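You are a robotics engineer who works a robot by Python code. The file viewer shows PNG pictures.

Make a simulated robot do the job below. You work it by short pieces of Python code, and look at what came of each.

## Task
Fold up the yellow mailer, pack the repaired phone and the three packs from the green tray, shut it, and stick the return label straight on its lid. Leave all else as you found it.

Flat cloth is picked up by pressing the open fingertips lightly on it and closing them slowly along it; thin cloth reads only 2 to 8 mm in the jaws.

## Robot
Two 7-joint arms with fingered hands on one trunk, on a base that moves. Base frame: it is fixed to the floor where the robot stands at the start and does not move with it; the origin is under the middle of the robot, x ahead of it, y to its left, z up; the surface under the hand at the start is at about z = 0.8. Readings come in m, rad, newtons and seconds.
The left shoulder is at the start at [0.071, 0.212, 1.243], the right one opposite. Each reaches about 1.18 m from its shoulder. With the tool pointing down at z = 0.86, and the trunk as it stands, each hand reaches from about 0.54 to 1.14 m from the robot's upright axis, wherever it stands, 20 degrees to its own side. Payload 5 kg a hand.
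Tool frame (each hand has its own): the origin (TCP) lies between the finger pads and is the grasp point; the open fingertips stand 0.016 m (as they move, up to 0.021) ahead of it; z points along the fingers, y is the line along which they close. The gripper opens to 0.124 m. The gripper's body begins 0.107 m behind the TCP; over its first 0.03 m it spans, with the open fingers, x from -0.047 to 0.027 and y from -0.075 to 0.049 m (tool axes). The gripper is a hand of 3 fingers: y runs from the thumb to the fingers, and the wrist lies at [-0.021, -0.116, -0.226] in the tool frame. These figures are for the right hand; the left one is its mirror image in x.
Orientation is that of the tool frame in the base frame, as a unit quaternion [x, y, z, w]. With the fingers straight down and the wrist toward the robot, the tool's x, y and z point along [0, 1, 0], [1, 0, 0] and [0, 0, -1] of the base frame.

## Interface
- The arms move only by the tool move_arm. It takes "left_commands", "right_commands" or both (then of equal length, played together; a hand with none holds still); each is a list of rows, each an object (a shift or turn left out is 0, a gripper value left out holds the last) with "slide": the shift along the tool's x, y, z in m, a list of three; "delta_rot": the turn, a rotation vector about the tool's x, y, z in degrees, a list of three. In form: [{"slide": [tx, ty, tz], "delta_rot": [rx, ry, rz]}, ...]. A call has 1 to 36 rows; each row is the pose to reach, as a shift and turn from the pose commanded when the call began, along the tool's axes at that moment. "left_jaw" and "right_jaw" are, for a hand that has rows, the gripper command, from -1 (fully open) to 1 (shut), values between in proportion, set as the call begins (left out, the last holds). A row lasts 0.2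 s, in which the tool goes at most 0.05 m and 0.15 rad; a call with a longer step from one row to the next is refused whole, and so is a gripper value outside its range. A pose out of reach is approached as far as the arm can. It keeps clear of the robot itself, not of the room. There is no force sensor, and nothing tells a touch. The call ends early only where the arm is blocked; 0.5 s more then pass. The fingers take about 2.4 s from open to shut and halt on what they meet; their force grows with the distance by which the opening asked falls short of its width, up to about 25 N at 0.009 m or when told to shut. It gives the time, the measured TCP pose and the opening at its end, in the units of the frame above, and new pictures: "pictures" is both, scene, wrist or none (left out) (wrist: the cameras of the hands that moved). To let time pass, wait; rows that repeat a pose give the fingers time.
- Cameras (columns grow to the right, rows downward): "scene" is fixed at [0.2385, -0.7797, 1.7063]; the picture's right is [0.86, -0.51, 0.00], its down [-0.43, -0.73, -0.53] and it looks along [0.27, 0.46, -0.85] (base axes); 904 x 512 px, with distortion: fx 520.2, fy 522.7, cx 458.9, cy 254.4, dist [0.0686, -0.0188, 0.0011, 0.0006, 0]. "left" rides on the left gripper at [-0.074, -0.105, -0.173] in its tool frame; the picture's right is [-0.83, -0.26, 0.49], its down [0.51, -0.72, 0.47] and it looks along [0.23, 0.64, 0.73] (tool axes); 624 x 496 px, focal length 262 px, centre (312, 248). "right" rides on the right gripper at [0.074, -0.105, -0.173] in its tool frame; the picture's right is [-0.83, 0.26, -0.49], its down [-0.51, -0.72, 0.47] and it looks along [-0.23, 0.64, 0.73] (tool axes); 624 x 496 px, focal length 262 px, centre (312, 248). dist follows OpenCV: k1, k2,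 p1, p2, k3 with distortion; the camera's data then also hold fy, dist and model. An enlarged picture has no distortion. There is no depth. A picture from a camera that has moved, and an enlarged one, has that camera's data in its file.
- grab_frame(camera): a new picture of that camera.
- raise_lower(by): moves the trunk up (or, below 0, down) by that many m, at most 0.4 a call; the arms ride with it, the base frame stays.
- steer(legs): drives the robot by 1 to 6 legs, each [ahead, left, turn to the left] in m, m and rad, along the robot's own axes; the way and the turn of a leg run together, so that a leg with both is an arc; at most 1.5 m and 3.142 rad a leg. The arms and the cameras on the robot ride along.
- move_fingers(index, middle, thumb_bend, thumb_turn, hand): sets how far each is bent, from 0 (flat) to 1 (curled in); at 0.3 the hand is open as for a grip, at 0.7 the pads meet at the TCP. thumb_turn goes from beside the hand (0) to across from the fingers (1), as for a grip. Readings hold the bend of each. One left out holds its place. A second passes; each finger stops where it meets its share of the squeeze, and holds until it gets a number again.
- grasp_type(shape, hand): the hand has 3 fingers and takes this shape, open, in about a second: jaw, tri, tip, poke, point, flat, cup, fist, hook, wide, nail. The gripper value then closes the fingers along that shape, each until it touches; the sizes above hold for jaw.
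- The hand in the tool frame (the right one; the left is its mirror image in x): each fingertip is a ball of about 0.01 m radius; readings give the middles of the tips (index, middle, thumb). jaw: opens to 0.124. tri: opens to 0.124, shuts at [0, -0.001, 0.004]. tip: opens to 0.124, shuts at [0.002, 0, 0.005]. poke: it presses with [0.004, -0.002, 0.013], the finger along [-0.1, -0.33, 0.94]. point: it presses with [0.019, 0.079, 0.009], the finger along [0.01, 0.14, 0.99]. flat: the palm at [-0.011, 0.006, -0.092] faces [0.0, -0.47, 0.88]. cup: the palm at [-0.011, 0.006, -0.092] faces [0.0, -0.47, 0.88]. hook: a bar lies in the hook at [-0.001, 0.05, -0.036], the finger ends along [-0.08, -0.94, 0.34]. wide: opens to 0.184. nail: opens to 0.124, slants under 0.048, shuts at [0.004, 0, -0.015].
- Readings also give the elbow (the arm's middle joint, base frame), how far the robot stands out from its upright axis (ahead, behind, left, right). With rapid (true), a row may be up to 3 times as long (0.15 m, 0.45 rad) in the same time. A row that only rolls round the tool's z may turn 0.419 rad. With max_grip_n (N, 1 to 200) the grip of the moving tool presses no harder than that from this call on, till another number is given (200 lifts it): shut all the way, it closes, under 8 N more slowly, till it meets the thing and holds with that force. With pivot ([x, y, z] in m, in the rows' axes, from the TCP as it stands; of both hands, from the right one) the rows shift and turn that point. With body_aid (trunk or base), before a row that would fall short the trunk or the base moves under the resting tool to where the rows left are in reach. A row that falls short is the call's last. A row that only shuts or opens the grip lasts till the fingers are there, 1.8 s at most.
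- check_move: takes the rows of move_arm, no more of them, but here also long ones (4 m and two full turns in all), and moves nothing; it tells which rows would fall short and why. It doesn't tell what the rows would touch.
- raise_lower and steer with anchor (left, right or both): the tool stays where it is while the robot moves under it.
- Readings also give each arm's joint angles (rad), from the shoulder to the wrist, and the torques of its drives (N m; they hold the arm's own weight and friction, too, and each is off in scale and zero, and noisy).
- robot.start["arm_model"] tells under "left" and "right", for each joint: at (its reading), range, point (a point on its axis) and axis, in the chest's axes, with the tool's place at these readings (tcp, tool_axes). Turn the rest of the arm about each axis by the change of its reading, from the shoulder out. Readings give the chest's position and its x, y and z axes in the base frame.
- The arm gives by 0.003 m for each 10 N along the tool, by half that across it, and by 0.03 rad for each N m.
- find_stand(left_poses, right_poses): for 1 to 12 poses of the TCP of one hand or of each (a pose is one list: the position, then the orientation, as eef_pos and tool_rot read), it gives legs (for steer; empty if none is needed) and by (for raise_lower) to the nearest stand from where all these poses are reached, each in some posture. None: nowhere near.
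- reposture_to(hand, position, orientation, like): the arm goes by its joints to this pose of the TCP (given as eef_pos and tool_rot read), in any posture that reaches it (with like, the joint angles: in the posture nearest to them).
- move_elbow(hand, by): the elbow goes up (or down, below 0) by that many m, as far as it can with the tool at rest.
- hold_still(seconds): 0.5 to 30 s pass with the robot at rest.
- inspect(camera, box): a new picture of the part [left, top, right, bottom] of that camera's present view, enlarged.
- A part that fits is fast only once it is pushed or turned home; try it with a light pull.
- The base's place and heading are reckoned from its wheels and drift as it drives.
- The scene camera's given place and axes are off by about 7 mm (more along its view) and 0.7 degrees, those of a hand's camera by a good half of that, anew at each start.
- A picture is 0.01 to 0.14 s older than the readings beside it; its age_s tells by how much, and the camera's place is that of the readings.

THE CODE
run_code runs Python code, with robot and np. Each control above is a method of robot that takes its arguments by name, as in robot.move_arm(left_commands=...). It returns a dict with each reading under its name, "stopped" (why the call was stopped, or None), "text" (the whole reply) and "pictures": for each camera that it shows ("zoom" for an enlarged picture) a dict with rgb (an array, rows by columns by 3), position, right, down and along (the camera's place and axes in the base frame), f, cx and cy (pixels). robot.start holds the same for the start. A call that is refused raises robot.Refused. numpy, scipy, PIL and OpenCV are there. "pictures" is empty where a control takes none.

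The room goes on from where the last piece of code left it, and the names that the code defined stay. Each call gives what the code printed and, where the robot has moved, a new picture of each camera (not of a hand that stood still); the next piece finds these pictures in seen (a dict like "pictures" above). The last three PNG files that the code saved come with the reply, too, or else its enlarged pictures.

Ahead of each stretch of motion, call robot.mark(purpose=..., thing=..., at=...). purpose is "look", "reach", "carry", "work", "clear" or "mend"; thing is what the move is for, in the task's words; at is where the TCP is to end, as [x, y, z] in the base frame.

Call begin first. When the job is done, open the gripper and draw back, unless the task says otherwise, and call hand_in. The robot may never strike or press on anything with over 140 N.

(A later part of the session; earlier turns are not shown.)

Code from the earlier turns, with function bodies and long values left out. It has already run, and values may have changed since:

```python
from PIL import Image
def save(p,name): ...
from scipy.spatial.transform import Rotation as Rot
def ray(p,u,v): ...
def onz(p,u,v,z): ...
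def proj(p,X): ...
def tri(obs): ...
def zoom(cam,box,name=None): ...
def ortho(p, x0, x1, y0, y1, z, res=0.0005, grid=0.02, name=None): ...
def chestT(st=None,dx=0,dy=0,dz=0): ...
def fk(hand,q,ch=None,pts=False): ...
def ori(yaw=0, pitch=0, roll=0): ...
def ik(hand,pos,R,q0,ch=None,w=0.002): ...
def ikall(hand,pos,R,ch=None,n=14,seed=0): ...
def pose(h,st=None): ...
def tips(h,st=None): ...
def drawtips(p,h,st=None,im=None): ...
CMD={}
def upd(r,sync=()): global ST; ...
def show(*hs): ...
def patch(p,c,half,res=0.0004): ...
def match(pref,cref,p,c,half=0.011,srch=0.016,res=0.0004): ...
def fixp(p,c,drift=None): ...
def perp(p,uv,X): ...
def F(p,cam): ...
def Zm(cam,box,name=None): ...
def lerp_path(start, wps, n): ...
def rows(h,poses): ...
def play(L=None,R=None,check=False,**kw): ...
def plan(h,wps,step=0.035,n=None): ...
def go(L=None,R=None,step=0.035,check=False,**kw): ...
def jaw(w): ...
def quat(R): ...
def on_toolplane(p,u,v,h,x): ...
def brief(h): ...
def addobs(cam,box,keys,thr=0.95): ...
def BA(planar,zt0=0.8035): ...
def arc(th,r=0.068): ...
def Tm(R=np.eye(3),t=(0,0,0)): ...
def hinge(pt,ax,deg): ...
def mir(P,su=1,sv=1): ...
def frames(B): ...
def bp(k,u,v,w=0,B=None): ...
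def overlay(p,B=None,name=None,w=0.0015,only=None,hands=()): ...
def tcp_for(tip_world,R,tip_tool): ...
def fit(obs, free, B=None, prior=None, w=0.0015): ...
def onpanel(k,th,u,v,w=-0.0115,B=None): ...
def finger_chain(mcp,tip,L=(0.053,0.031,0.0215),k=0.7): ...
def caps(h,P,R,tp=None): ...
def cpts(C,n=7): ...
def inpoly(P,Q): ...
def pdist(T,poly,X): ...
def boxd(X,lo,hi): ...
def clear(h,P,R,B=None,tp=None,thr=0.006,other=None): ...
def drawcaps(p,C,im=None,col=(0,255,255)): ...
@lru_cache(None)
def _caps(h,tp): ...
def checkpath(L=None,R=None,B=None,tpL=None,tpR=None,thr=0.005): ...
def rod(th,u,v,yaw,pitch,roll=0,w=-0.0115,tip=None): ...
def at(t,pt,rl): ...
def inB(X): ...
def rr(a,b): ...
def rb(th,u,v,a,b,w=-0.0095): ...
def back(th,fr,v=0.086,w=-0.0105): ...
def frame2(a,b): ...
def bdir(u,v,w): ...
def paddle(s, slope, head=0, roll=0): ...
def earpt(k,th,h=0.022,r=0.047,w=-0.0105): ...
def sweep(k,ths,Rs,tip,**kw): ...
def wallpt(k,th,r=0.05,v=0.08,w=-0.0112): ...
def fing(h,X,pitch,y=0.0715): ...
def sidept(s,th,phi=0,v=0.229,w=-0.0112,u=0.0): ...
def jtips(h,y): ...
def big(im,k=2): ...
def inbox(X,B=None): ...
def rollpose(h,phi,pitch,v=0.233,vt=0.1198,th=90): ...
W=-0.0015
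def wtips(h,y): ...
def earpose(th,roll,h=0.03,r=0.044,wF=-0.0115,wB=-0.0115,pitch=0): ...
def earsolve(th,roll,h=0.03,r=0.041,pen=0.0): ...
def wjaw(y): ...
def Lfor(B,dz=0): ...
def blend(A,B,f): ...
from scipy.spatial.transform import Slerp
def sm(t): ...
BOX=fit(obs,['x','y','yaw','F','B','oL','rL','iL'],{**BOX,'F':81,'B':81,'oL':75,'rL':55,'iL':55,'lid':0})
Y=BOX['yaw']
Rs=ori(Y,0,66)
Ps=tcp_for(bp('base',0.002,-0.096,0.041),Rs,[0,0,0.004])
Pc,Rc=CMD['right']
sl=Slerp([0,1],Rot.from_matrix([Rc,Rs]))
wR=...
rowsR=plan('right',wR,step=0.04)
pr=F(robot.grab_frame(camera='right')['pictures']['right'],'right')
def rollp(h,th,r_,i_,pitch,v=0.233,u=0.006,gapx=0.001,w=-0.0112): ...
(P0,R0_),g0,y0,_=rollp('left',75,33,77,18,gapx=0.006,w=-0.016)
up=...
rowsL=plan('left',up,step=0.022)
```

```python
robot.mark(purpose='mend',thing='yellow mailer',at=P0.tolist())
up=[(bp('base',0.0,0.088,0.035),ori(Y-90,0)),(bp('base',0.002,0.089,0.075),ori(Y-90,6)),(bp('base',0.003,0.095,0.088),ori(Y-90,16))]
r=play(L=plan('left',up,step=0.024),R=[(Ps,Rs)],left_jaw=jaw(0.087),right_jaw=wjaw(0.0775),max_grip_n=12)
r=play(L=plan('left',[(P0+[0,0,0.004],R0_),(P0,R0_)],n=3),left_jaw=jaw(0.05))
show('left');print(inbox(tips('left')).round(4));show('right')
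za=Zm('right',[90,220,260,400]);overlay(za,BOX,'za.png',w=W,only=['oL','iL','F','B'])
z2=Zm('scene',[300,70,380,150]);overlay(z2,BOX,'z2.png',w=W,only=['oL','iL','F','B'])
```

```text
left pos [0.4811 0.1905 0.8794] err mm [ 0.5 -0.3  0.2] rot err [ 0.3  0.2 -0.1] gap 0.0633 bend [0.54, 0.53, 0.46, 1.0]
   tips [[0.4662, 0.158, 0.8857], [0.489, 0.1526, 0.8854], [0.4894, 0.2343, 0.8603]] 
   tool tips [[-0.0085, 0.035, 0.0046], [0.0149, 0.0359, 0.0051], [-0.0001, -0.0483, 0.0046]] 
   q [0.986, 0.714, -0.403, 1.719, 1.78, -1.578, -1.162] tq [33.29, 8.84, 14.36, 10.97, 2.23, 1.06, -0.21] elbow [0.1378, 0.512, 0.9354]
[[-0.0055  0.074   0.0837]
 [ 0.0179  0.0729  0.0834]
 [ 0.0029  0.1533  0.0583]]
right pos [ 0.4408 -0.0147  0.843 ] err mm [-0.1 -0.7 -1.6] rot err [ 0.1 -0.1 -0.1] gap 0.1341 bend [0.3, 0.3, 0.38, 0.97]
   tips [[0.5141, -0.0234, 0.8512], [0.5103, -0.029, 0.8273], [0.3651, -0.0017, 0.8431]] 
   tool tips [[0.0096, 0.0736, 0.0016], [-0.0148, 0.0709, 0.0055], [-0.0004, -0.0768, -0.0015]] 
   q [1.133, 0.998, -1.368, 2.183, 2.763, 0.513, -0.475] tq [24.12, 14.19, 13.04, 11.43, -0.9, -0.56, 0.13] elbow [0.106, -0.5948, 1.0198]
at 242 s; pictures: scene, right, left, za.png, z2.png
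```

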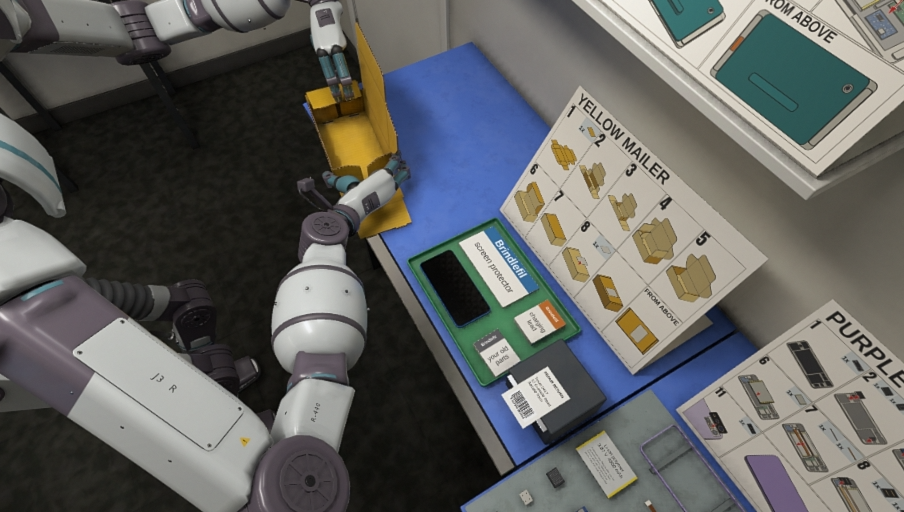

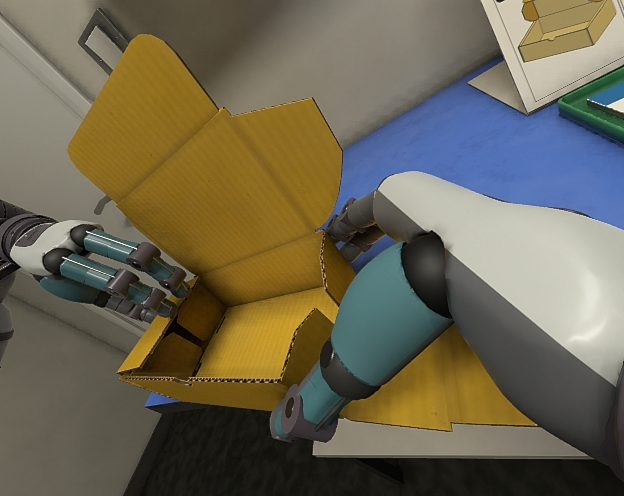

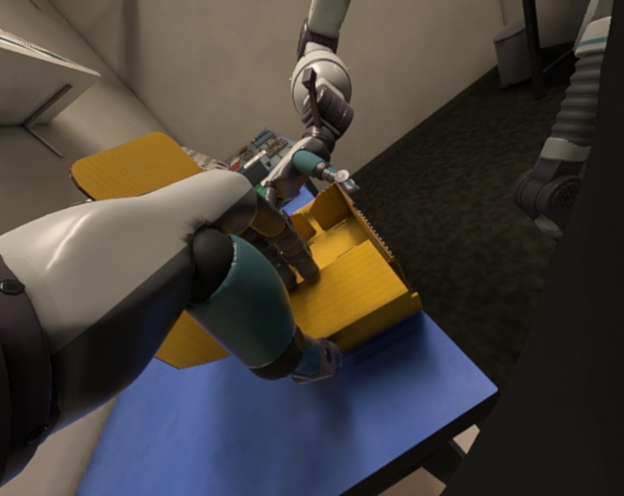

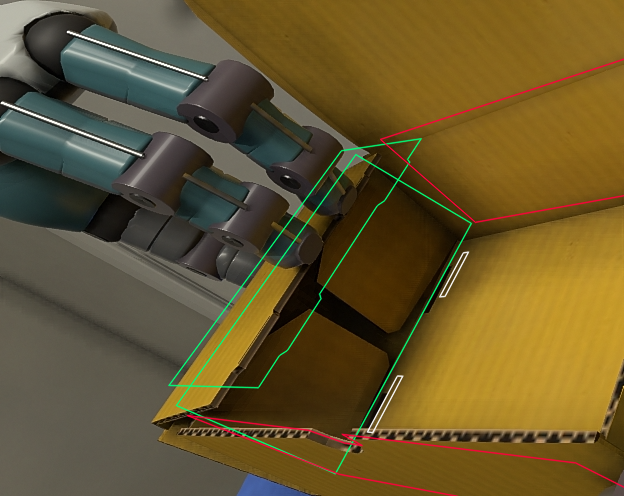

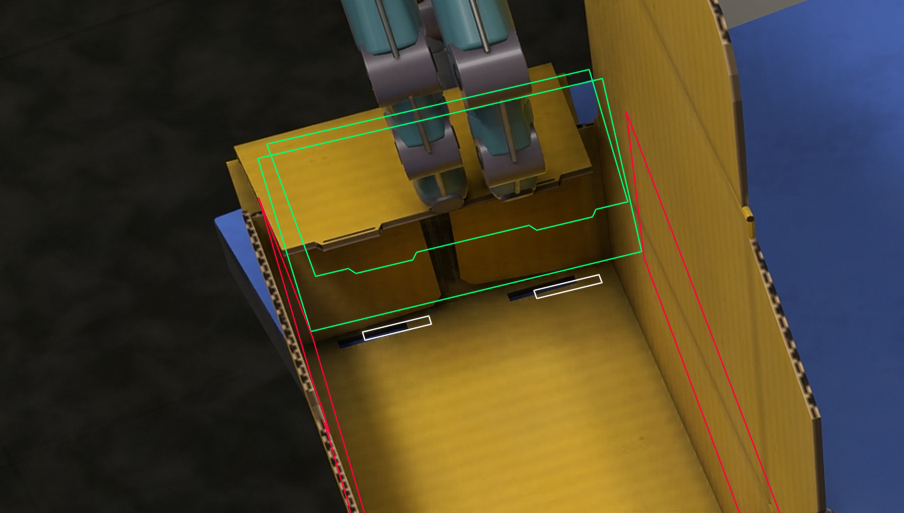

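```python
zs=Zm('scene',[270,60,470,260],'zs.png')
obs=[(z2,'base',-0.045,0.099,341,348,0.0015),(z2,'base',0.02,0.099,510,301,0.0015),(z2,'F',-0.1295,0.105,246,211,0),
(z2,'oL',-0.063,0.1765,227,163,W),(z2,'iL',-0.0555,0.2485,282,248,W),(z2,'iL',0.0555,0.2485,591,168,W),(z2,'iL',-0.0585,0.183,235,146,W),(z2,'iL',0.0585,0.183,551,64,W),
(za,'iL',-0.0555,0.2485,217,406,W),(za,'iL',0.0555,0.2485,376,152,W),(za,'iL',-0.0585,0.183,153,423,W),(za,'F',-0.1295,0.105,177,431,0),(za,'F',-0.1295,-0.105,603,436,0),(z2,'lid',0.2485,-0.0975,747,212,0)]
BOX=fit(obs,['x','y','yaw','F','B','oL','rL','iL'],{**BOX,'oL':68});Y=BOX['yaw']
overlay(z2,BOX,'z2.png',w=W,only=['oL','iL','F','B']);overlay(zs,BOX,'zs.png')
upd(robot.hold_still(seconds=0.5))
print(inbox(tips('left')).round(4));print(clear('left',*pose('left'),BOX,None,0.008));print(inbox(bp('iL',0,0.2485)),inbox(bp('iL',0,0.183)))
```

```text
{'x': 0.4533, 'y': 0.0834, 'yaw': -7.7532, 'F': 89.0743, 'B': 87.0444, 'oL': 60.1914, 'rL': 55.6558, 'iL': 58.1464} res mm [0.5 0.6 0.5 1.2 0.4 1.4 0.9 0.9 1.  2.3 0.7 1.3 0.5 2.5]
[[0.0038 0.0808 0.0817]
 [0.0269 0.0744 0.0825]
 [0.015  0.1511 0.06  ]]
{'th3~oL': -3.0, 'th3~rL': -3.0, 'idx3~iL': -2.0, 'mid3~iL': -1.9, 'th3~iL': 1.1}
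[[-0.      0.0738  0.0726]] [[-0.      0.139   0.0657]]
at 243 s; pictures: scene, z2.png, zs.png
```

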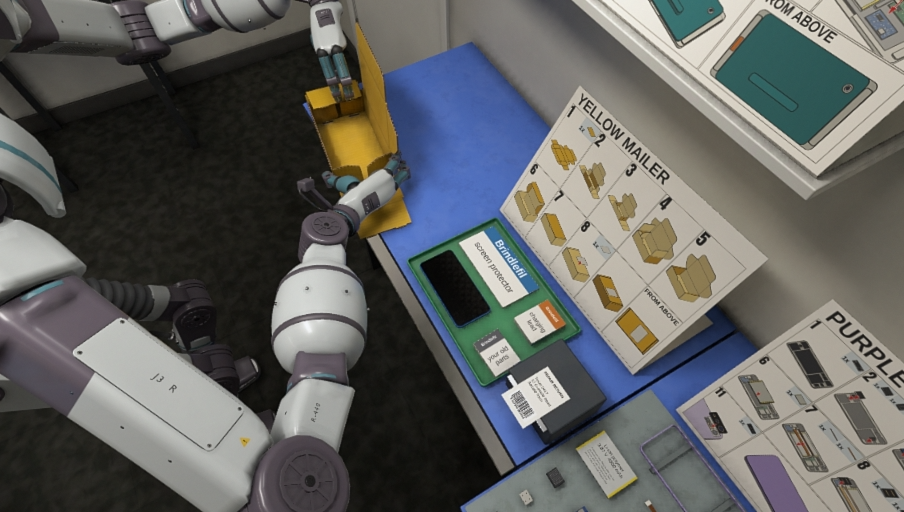

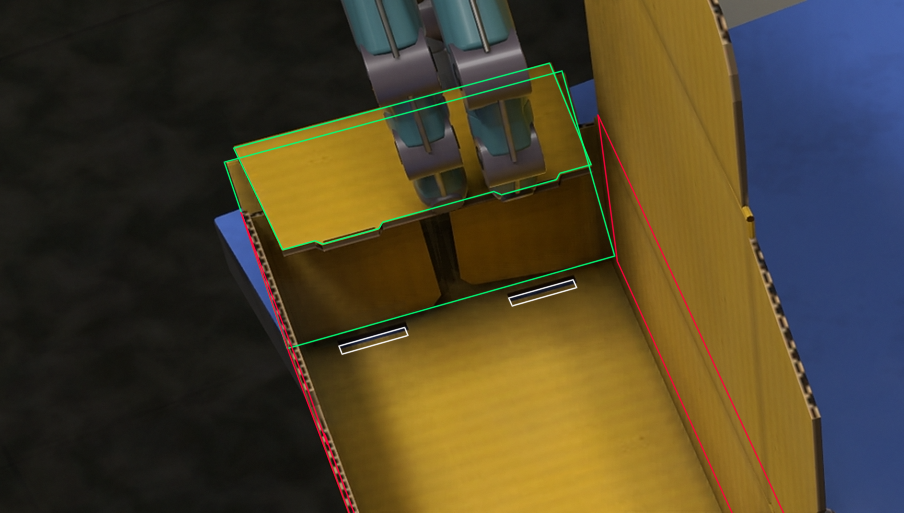

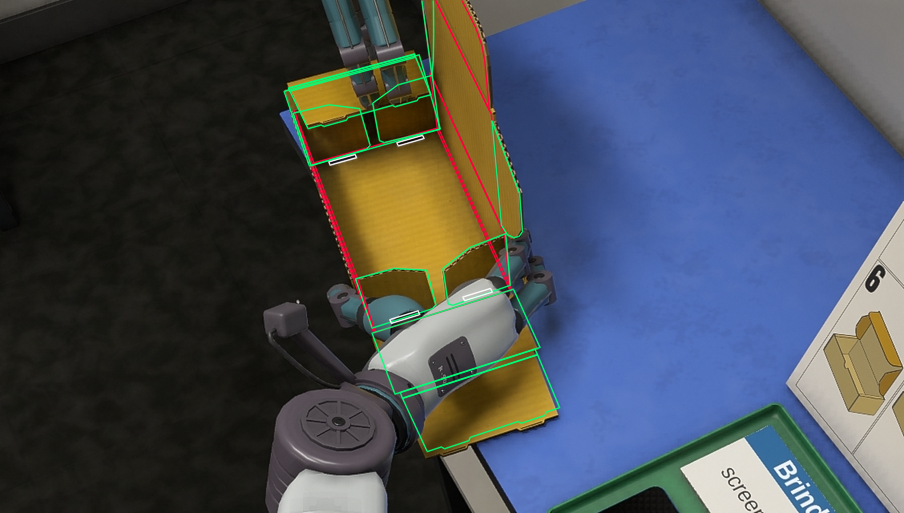

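```python
z2=Zm('scene',[300,70,380,150]);overlay(z2,BOX,'z2.png',w=W,only=['oL','iL','F','B'])
zs=Zm('scene',[270,60,470,260]);overlay(zs,BOX,'zs.png',w=W,only=['oL','iL','F','B'])
zl2=Zm('left',[260,210,440,390]);overlay(zl2,BOX,'zl.png',w=W,only=['oL','rL','iL','F','B'])
```

```text
at 243 s; pictures: z2.png, zs.png, zl.png
```

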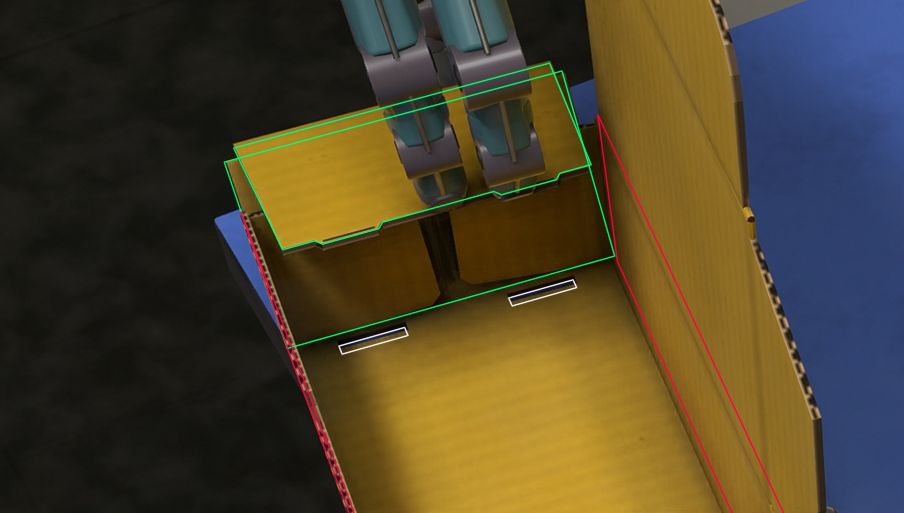

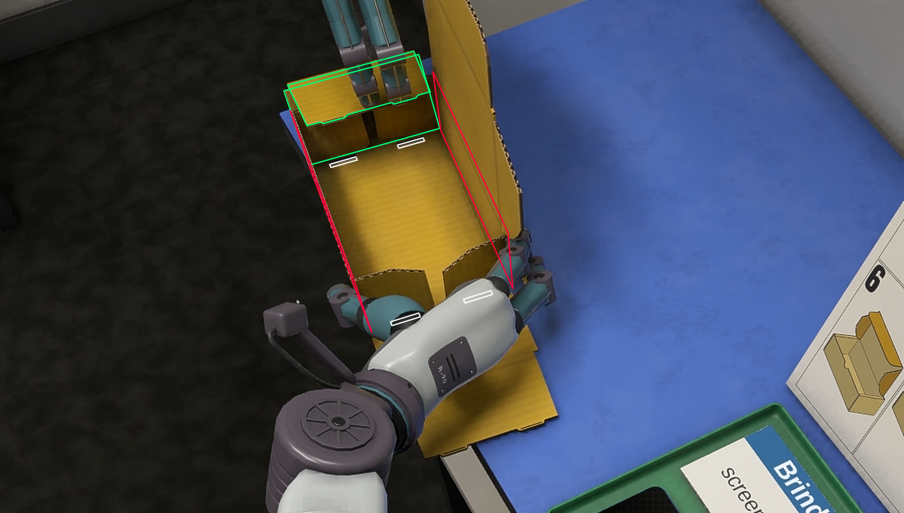

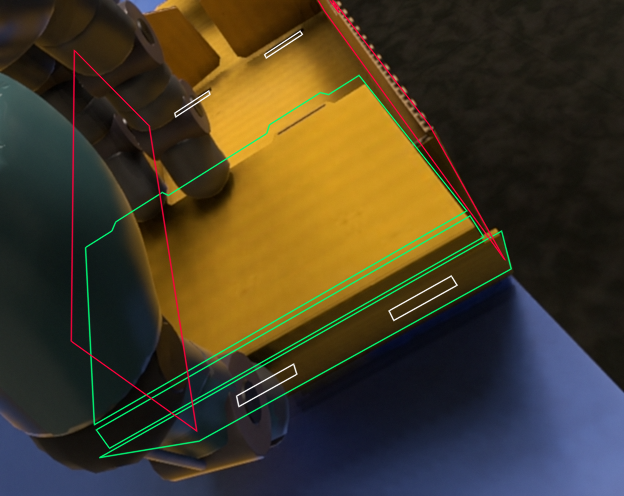

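```python
seq=[(68,46,68,16),(76,46,68,14),(84,46,69,11),(90,47,71,8)]
L=[rollp('left',*a,u=0.012)[0] for a in seq]
for a in seq: print(round(rollp('left',*a)[1],4),end=' ')
robot.mark(purpose='mend',thing='yellow mailer',at=rollp('left',90,62,88,1,u=0.01)[0][0].tolist())
r=play(L=L,left_jaw=jaw(0.048))
show('left');print(inbox(tips('left')).round(4))
BOX.update(oL=90,rL=47,iL=71)
z2=Zm('scene',[300,70,380,150]);overlay(z2,BOX,'z2.png',w=W,only=['oL','iL','F','B'])
za=Zm('right',[110,230,260,400]);overlay(za,BOX,'za.png',w=W,only=['oL','iL','F','B'])
```

```text
0.0481 0.0477 0.0478 0.0476 left pos [0.4743 0.1707 0.8723] err mm [ 0.8  1.5 10.7] rot err [-1.2 -0.2  0.2] gap 0.0537 bend [0.61, 0.57, 0.49, 1.0]
   tips [[0.4629, 0.1465, 0.8733], [0.4858, 0.1377, 0.8737], [0.4813, 0.2159, 0.8611]] 
   tool tips [[-0.0081, 0.0253, 0.003], [0.0157, 0.031, 0.0037], [0.0009, -0.0469, 0.0038]] 
   q [1.005, 0.719, -0.471, 1.82, 1.621, -1.534, -1.025] tq [20.9, 5.03, 3.19, 7.01, -0.53, 0.75, -0.59] elbow [0.1432, 0.5137, 0.9376]
[[0.0011 0.0638 0.0713]
 [0.0249 0.0582 0.0717]
 [0.0099 0.135  0.0591]]
at 244 s; pictures: scene, right, left, z2.png, za.png
```

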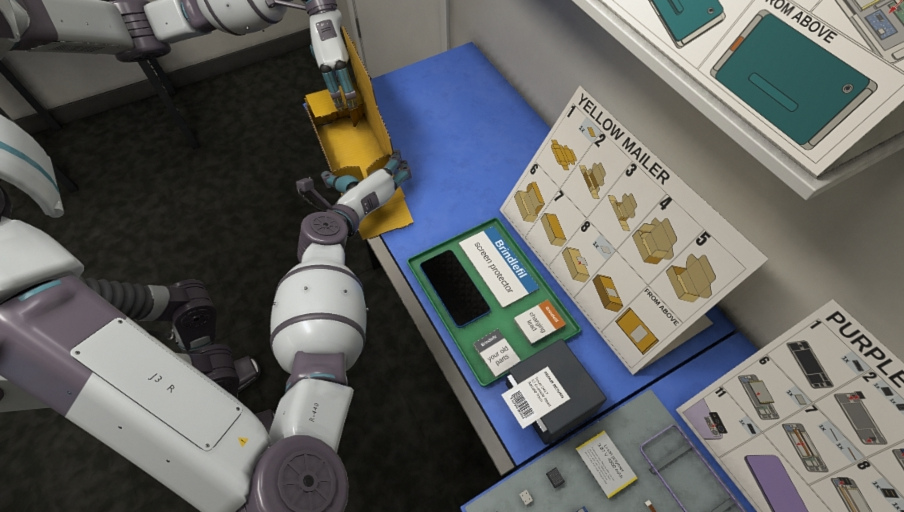

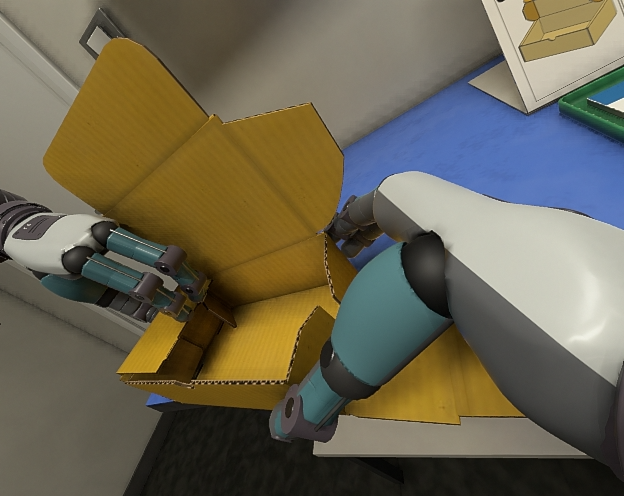

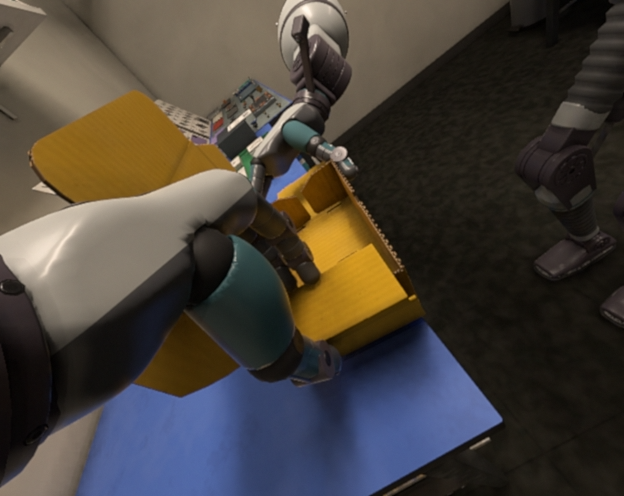

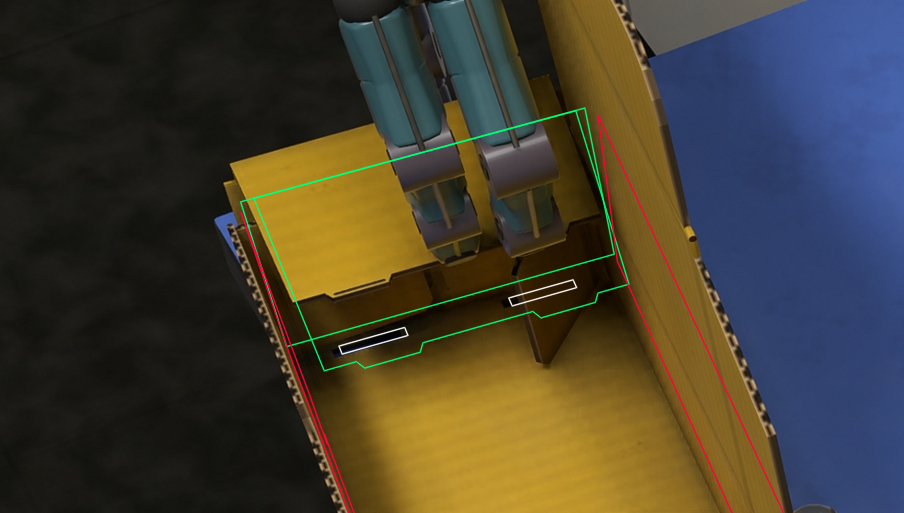

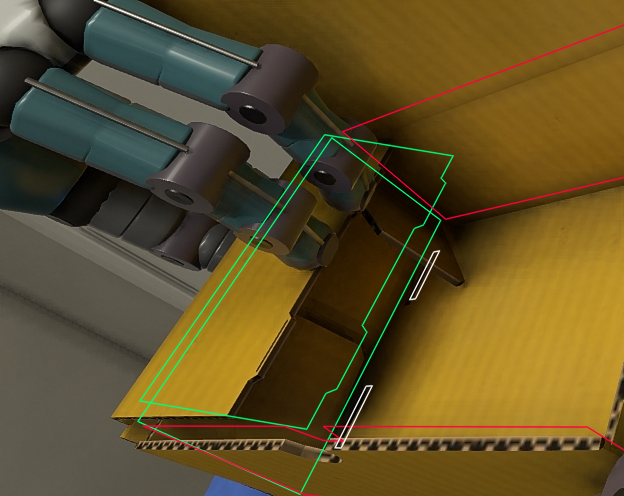

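```python
TH=np.array([0.0005,-0.047,0.004])
Xt=tips('left')[2]+[0,0,-0.002]
R1=ori(Y-90,21)
robot.mark(purpose='mend',thing='yellow mailer',at=tcp_for(Xt,R1,TH).tolist())
r=go(L=[(tcp_for(Xt,R1,TH),R1)],step=0.02)
show('left');print(inbox(tips('left')).round(4))
z2=Zm('scene',[300,70,380,150],'z2.png')
za=Zm('right',[110,230,260,400],'za.png')
```

```text
left pos [0.4745 0.1738 0.8798] err mm [-0.6 -0.1  0.1] rot err [ 0.2 -0.1  0.2] gap 0.0517 bend [0.59, 0.55, 0.51, 1.0]
   tips [[0.4626, 0.1481, 0.8855], [0.4866, 0.1387, 0.8878], [0.4804, 0.2148, 0.8604]] 
   tool tips [[-0.0084, 0.0273, 0.0043], [0.0166, 0.0339, 0.0043], [0.0004, -0.0456, 0.0034]] 
   q [0.937, 0.705, -0.374, 1.759, 1.785, -1.51, -1.127] tq [35.16, 9.35, 13.18, 10.25, 2.51, 1.12, -0.22] elbow [0.1248, 0.5143, 0.9268]
[[0.0005 0.0653 0.0835]
 [0.0256 0.0592 0.0858]
 [0.0092 0.1338 0.0584]]
at 245 s; pictures: scene, right, left, z2.png, za.png
```

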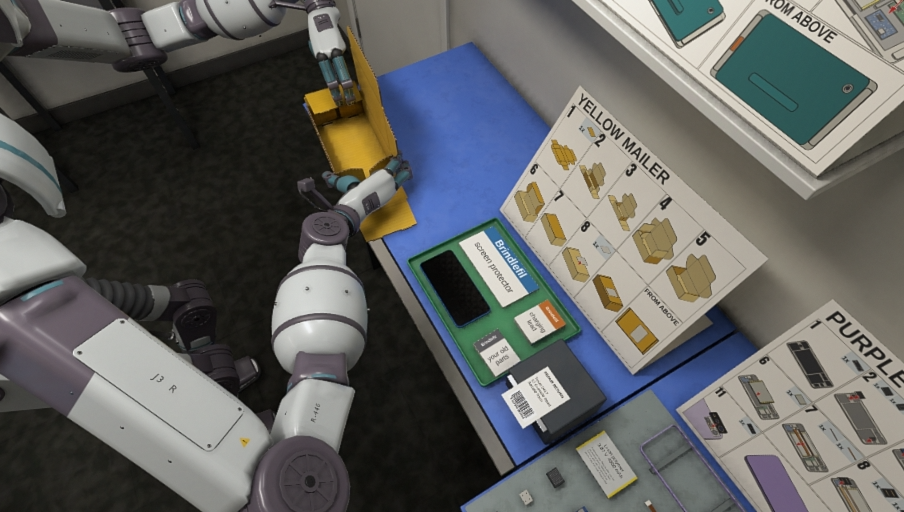

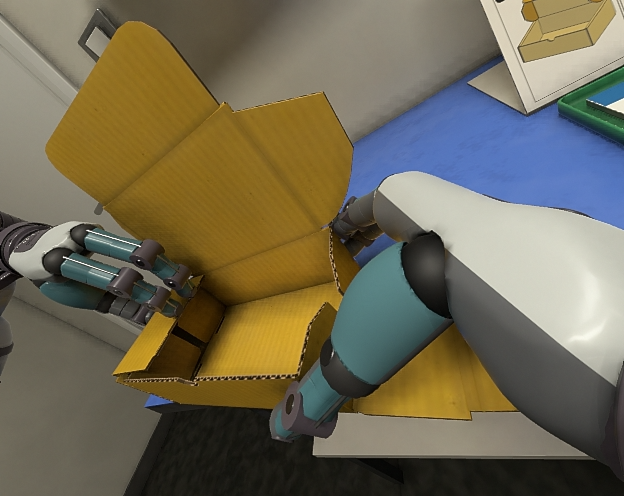

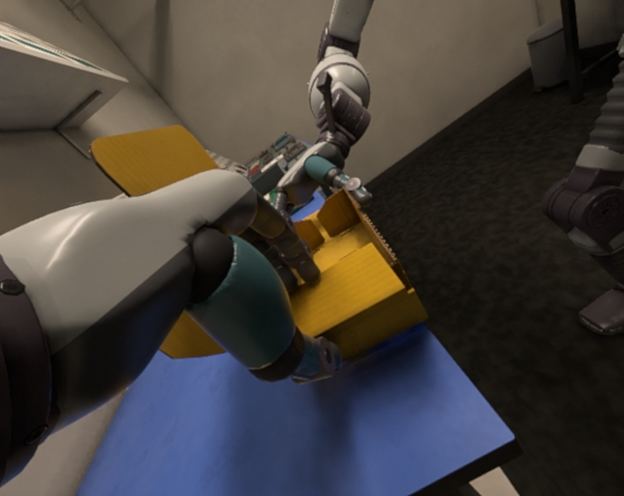

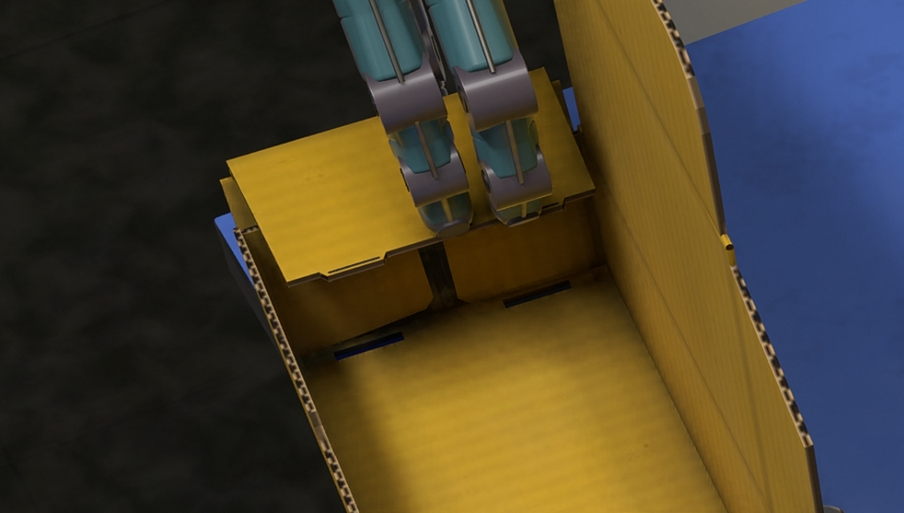

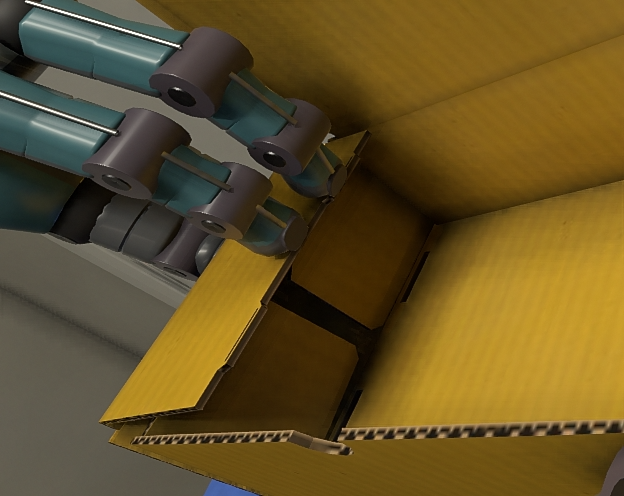

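```python
pr=F(seen['right'],'right');zs=Zm('scene',[270,20,470,260],'zs.png');zl2=Zm('left',[260,210,440,390],'zl.png')
obs=[(z2,'base',-0.045,0.099,336,361,0.0015),(z2,'base',0.045,0.099,572,288,0.0015),(z2,'F',-0.1295,0.105,238,230,0),
(z2,'oL',-0.063,0.1765,220,181,W),(z2,'iL',-0.0555,0.2485,287,281,W),(z2,'iL',0.0555,0.2485,595,190,W),(z2,'iL',-0.0585,0.183,227,161,W),(z2,'iL',0.0585,0.183,543,68,W),
(za,'iL',-0.0555,0.2485,196,405,W),(za,'iL',0.0555,0.2485,367,131,W),(za,'iL',-0.0585,0.183,100,421,W),(za,'F',-0.1295,0.105,132,440,0),(z2,'lid',0.2485,-0.0975,727,238,0),
(pr,'lid',0.2485,-0.0975,224,104,0.0015),(pr,'lid',0.2485,0.0975,101,205,0.0015),(pr,'dR',0.2215,-0.156,323,93,0.0015),(pr,'F',-0.1295,-0.105,299,376,0),(pr,'oR',-0.063,-0.1765,470,419,0.0015),(pr,'B',0.1295,-0.105,330,228,0)]
BOX=fit(obs,['x','y','yaw','F','B','lid','oL','rL','iL'],{**BOX,'oL':68,'rL':50,'iL':64});Y=BOX['yaw']
Image.fromarray(big(overlay(pr,BOX))).save('r.png');overlay(zs,BOX,'zs.png');overlay(zl2,BOX,'zl.png',w=W,only=['oL','rL','iL','F','B'])
print(inbox(tips('left')).round(4),inbox(tips('right')).round(4));print(clear('left',*pose('left'),BOX,None,0.008),clear('right',*pose('right'),BOX,None,0.004))
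```

```text
{'x': 0.4519, 'y': 0.0755, 'yaw': -6.1768, 'F': 87.4403, 'B': 89.9883, 'lid': 0.1114, 'oL': 66.5634, 'rL': 6.8104, 'iL': 105.7} res mm [ 2.3  2.7  1.   2.   0.9  1.3  1.   1.5  0.6  1.2  3.6  4.2  1.3  2.7 10.9  3.2  4.   1.2  1.4]
[[0.0029 0.0733 0.0835]
 [0.0277 0.0665 0.0858]
 [0.0134 0.1416 0.0584]] [[ 0.0776 -0.0936  0.0494]
 [ 0.0761 -0.1021  0.0263]
 [-0.0782 -0.0854  0.0428]]
{'th3~oL': -4.3, 'th3~rL': -4.1, 'idx3~iL': 1.1, 'mid3~iL': 3.5, 'th3~iL': -1.4} {'th2~F': 2.6, 'th3~F': 2.5, 'idx2~B': 1.2, 'idx3~B': 1.5, 'mid3~B': 0.9, 'th2~eFR': 2.6, 'th3~eFR': 3.3, 'idx2~eBR': 1.2, 'idx3~eBR': 1.5, 'mid3~eBR': 0.9, 'idx2~dR': 3.8}
at 245 s; pictures: r.png, zs.png, zl.png
```

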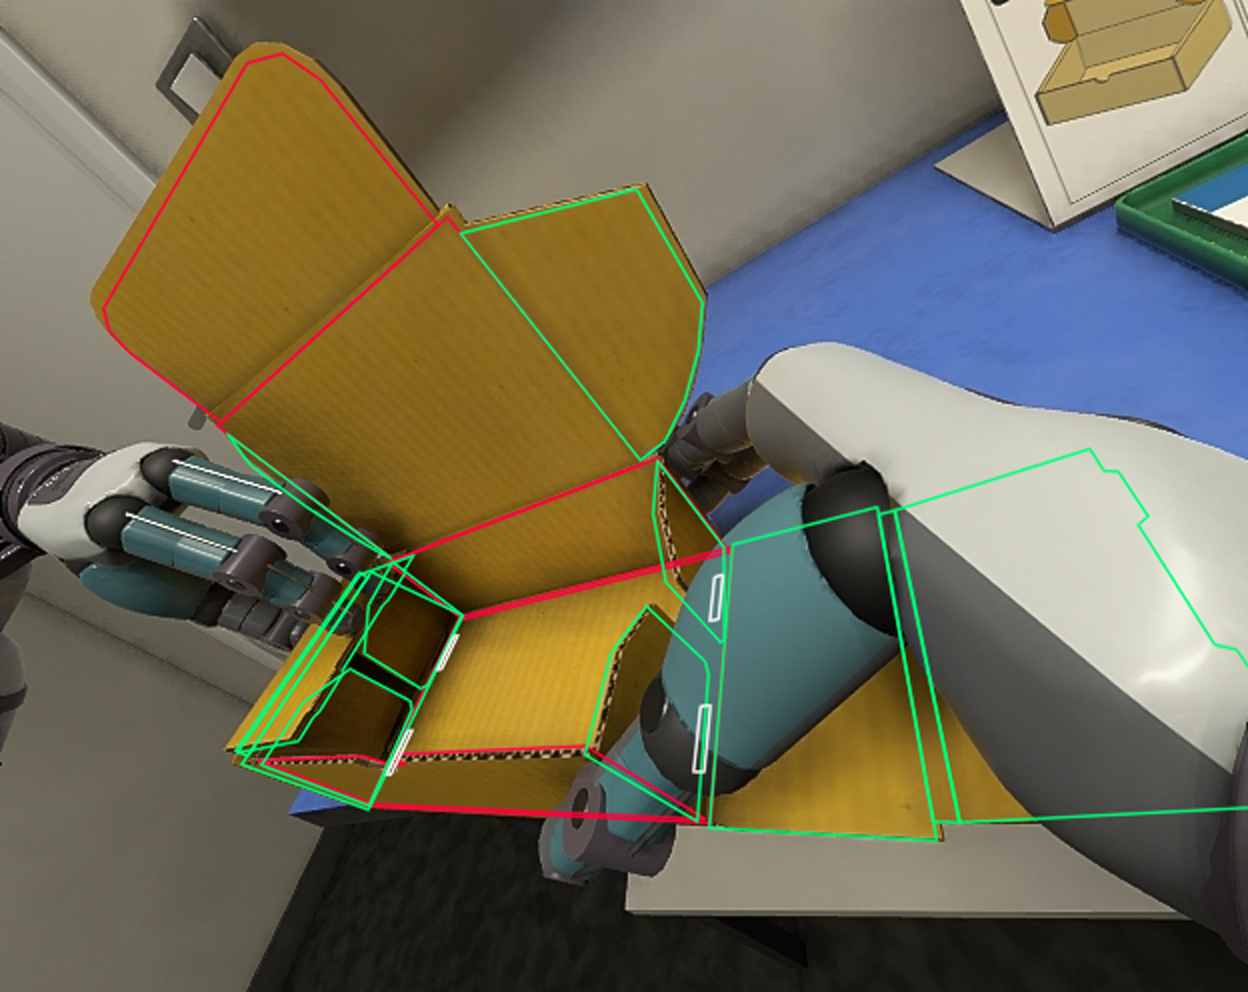

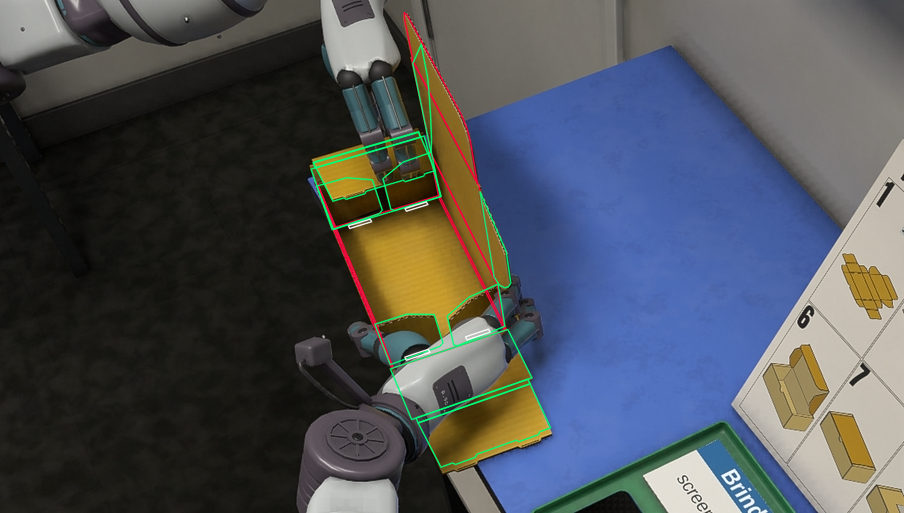

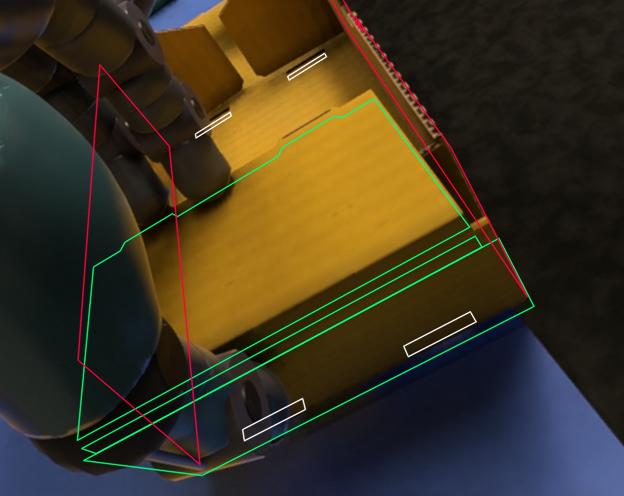

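```python
obs2=[o for o in obs if not(o[0] is pr and o[1]=='lid' and o[3]>0)]+[(zl2,'iL',-0.0555,0.2485,371,90,W),(zl2,'oL',-0.063,0.1765,486,219,W),(zl2,'iL',-0.0585,0.183,460,215,W),(zl2,'F',-0.1295,0.105,442,141,0),(zl2,'base',-0.045,-0.099,324,55,0.0015)]
BOX=fit(obs2,['x','y','z','yaw','rx','ry','F','B','oL','rL','iL'],{**BOX,'oL':68,'rL':50,'iL':64,'lid':0});Y=BOX['yaw']
overlay(zl2,BOX,'zl.png',w=W,only=['oL','rL','iL','F','B']);overlay(z2,BOX,'z2.png',w=W,only=['oL','iL','F','B'])
print(inbox(tips('left')).round(4),inbox(tips('right')).round(4));print(clear('left',*pose('left'),BOX,None,0.008),clear('right',*pose('right'),BOX,None,0.004))
print([bp('base',u,v).round(4) for u in(-0.06,0.06) for v in(-0.25,0.1075)])
```

```text
{'x': 0.4522, 'y': 0.0752, 'z': 0.8035, 'yaw': -6.0896, 'rx': 0.9803, 'ry': -0.5005, 'F': 87.4152, 'B': 90.2791, 'oL': 68.0911, 'rL': -3.1891, 'iL': 115.6078} res mm [0.6 0.2 1.  0.9 0.3 1.3 0.7 0.9 0.7 0.5 1.  2.  3.  1.2 0.7 2.4 0.5 0.8 0.6 0.5 1.3 0.5 1.1]
[[0.0033 0.0749 0.0806]
 [0.0282 0.0682 0.0829]
 [0.0137 0.1427 0.0544]] [[ 0.0774 -0.0927  0.0488]
 [ 0.0758 -0.1015  0.0258]
 [-0.0783 -0.0843  0.0434]]
{'th3~oL': 0.1, 'th3~rL': 1.2, 'idx3~iL': -0.5, 'mid3~iL': 1.8, 'th3~iL': 3.2} {'th2~F': 2.2, 'th3~F': 2.6, 'idx2~B': 0.8, 'idx3~B': 1.5, 'mid2~B': 3.5, 'mid3~B': 0.5, 'th2~eFR': 2.2, 'th3~eFR': 3.4, 'idx2~eBR': 0.8, 'idx3~eBR': 1.5, 'mid2~eBR': 3.5, 'mid3~eBR': 0.5, 'idx2~dR': 3.4}
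[array([ 0.3661, -0.167 ,  0.7987]), array([0.4039, 0.1885, 0.8048]), array([ 0.4854, -0.1797,  0.7998]), array([0.5233, 0.1757, 0.8059])]
at 245 s; pictures: zl.png, z2.png
```

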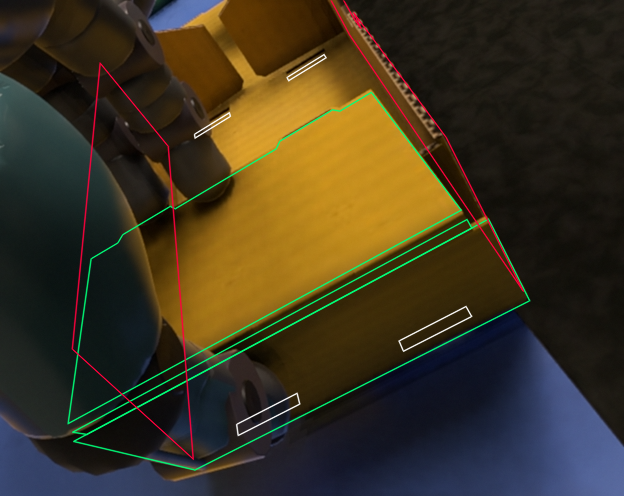

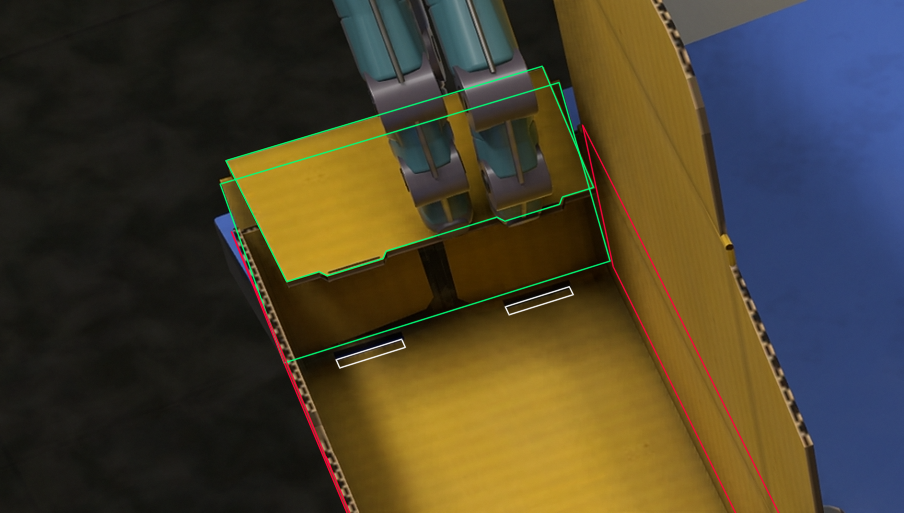

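```python
BOX.update(z=0.802,rx=0,ry=0,rL=0,iL=113)
TH=np.array([0.0005,-0.046,0.0035])
def thp(th,pitch,r=0.0625,u=0.011,dv=0):
    R=ori(Y-90,pitch);X=bp('oL',u,0.1075+r,-0.0123,{**BOX,'oL':th})+bdir(0,dv,0);return (tcp_for(X,R,TH),R)
print(inbox(thp(68,21)[0]),inbox(pose('left')[0]))
seq=[(72,20,0.062,0),(78,18,0.060,-0.001),(84,16,0.058,-0.002),(90,14,0.056,-0.003)]
L=[thp(a,b,c,dv=d) for a,b,c,d in seq]
for x,s in zip(L,seq): print(clear('left',*x,{**BOX,'oL':s[0]},None,0.012))
robot.mark(purpose='mend',thing='yellow mailer',at=L[-1][0].tolist())
r=play(L=L)
show('left');print(inbox(tips('left')).round(4));show('right')
BOX.update(oL=90)
z2=Zm('scene',[300,70,380,150],'z2.png');za=Zm('right',[110,230,260,400],'za.png');zl2=Zm('left',[260,210,440,390],'zl.png')
```

```text
[[0.0105 0.1006 0.0731]] [[0.0117 0.1004 0.0778]]
{'palm~lid': 11.6, 'th3~oL': -0.4, 'th2~rL': 10.9, 'th3~rL': 1.5, 'idx3~iL': 1.2, 'mid3~iL': 4.0, 'th2~iL': 10.9, 'th3~iL': 3.8, 'palm~dL': 11.6}
{'palm~lid': 10.6, 'palm~tuck': 11.1, 'th3~oL': -1.4, 'th2~rL': 10.3, 'th3~rL': 1.5, 'idx3~iL': 4.2, 'mid3~iL': 7.4, 'th2~iL': 10.3, 'th3~iL': 4.3, 'palm~dL': 10.8}
{'palm~lid': 9.3, 'palm~tuck': 10.0, 'th3~eBL': 6.3, 'th3~oL': -2.4, 'th2~rL': 10.1, 'th3~rL': 1.8, 'idx3~iL': 7.1, 'mid3~iL': 10.7, 'th2~iL': 10.1, 'th3~iL': 5.1, 'palm~dL': 9.4}
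{'palm~lid': 8.5, 'palm~tuck': 9.6, 'th3~eFL': 9.0, 'th3~eBL': -0.7, 'th2~oL': 11.8, 'th3~oL': -3.4, 'th2~rL': 10.2, 'th3~rL': 2.3, 'idx3~iL': 10.1, 'th2~iL': 10.2, 'th3~iL': 6.0, 'palm~dL': 9.0}
left pos [0.47   0.1471 0.8754] err mm [-0.4  0.4  2.9] rot err [ 0.3  0.  -0. ] gap 0.0525 bend [0.59, 0.55, 0.52, 1.0]
   tips [[0.4587, 0.1206, 0.8777], [0.4813, 0.1127, 0.8785], [0.4757, 0.1908, 0.862]] 
   tool tips [[-0.0084, 0.0273, 0.0043], [0.0149, 0.0328, 0.0048], [0.001, -0.046, 0.0026]] 
   q [0.976, 0.696, -0.45, 1.829, 1.651, -1.489, -1.009] tq [33.82, 5.66, 12.21, 12.47, 2.24, 1.95, -0.14] elbow [0.1381, 0.5043, 0.9291]
[[0.0016 0.0458 0.0757]
 [0.0249 0.0403 0.0765]
 [0.0111 0.1174 0.06  ]]
right pos [ 0.4411 -0.0164  0.8436] err mm [ 0.2 -2.4 -1. ] rot err [ 0.2 -0.  -0.3] gap 0.1344 bend [0.28, 0.28, 0.38, 0.97]
   tips [[0.5176, -0.027, 0.8519], [0.5154, -0.0359, 0.8272], [0.364, -0.0021, 0.844]] 
   tool tips [[0.0094, 0.0771, 0.0007], [-0.0169, 0.0767, 0.0022], [0.0, -0.0784, -0.001]] 
   q [1.129, 1.0, -1.365, 2.183, 2.759, 0.515, -0.469] tq [24.33, 13.1, 13.71, 13.2, -1.03, -1.11, 0.03] elbow [0.1075, -0.5953, 1.0204]
at 247 s; pictures: scene, left, z2.png, za.png, zl.png
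```

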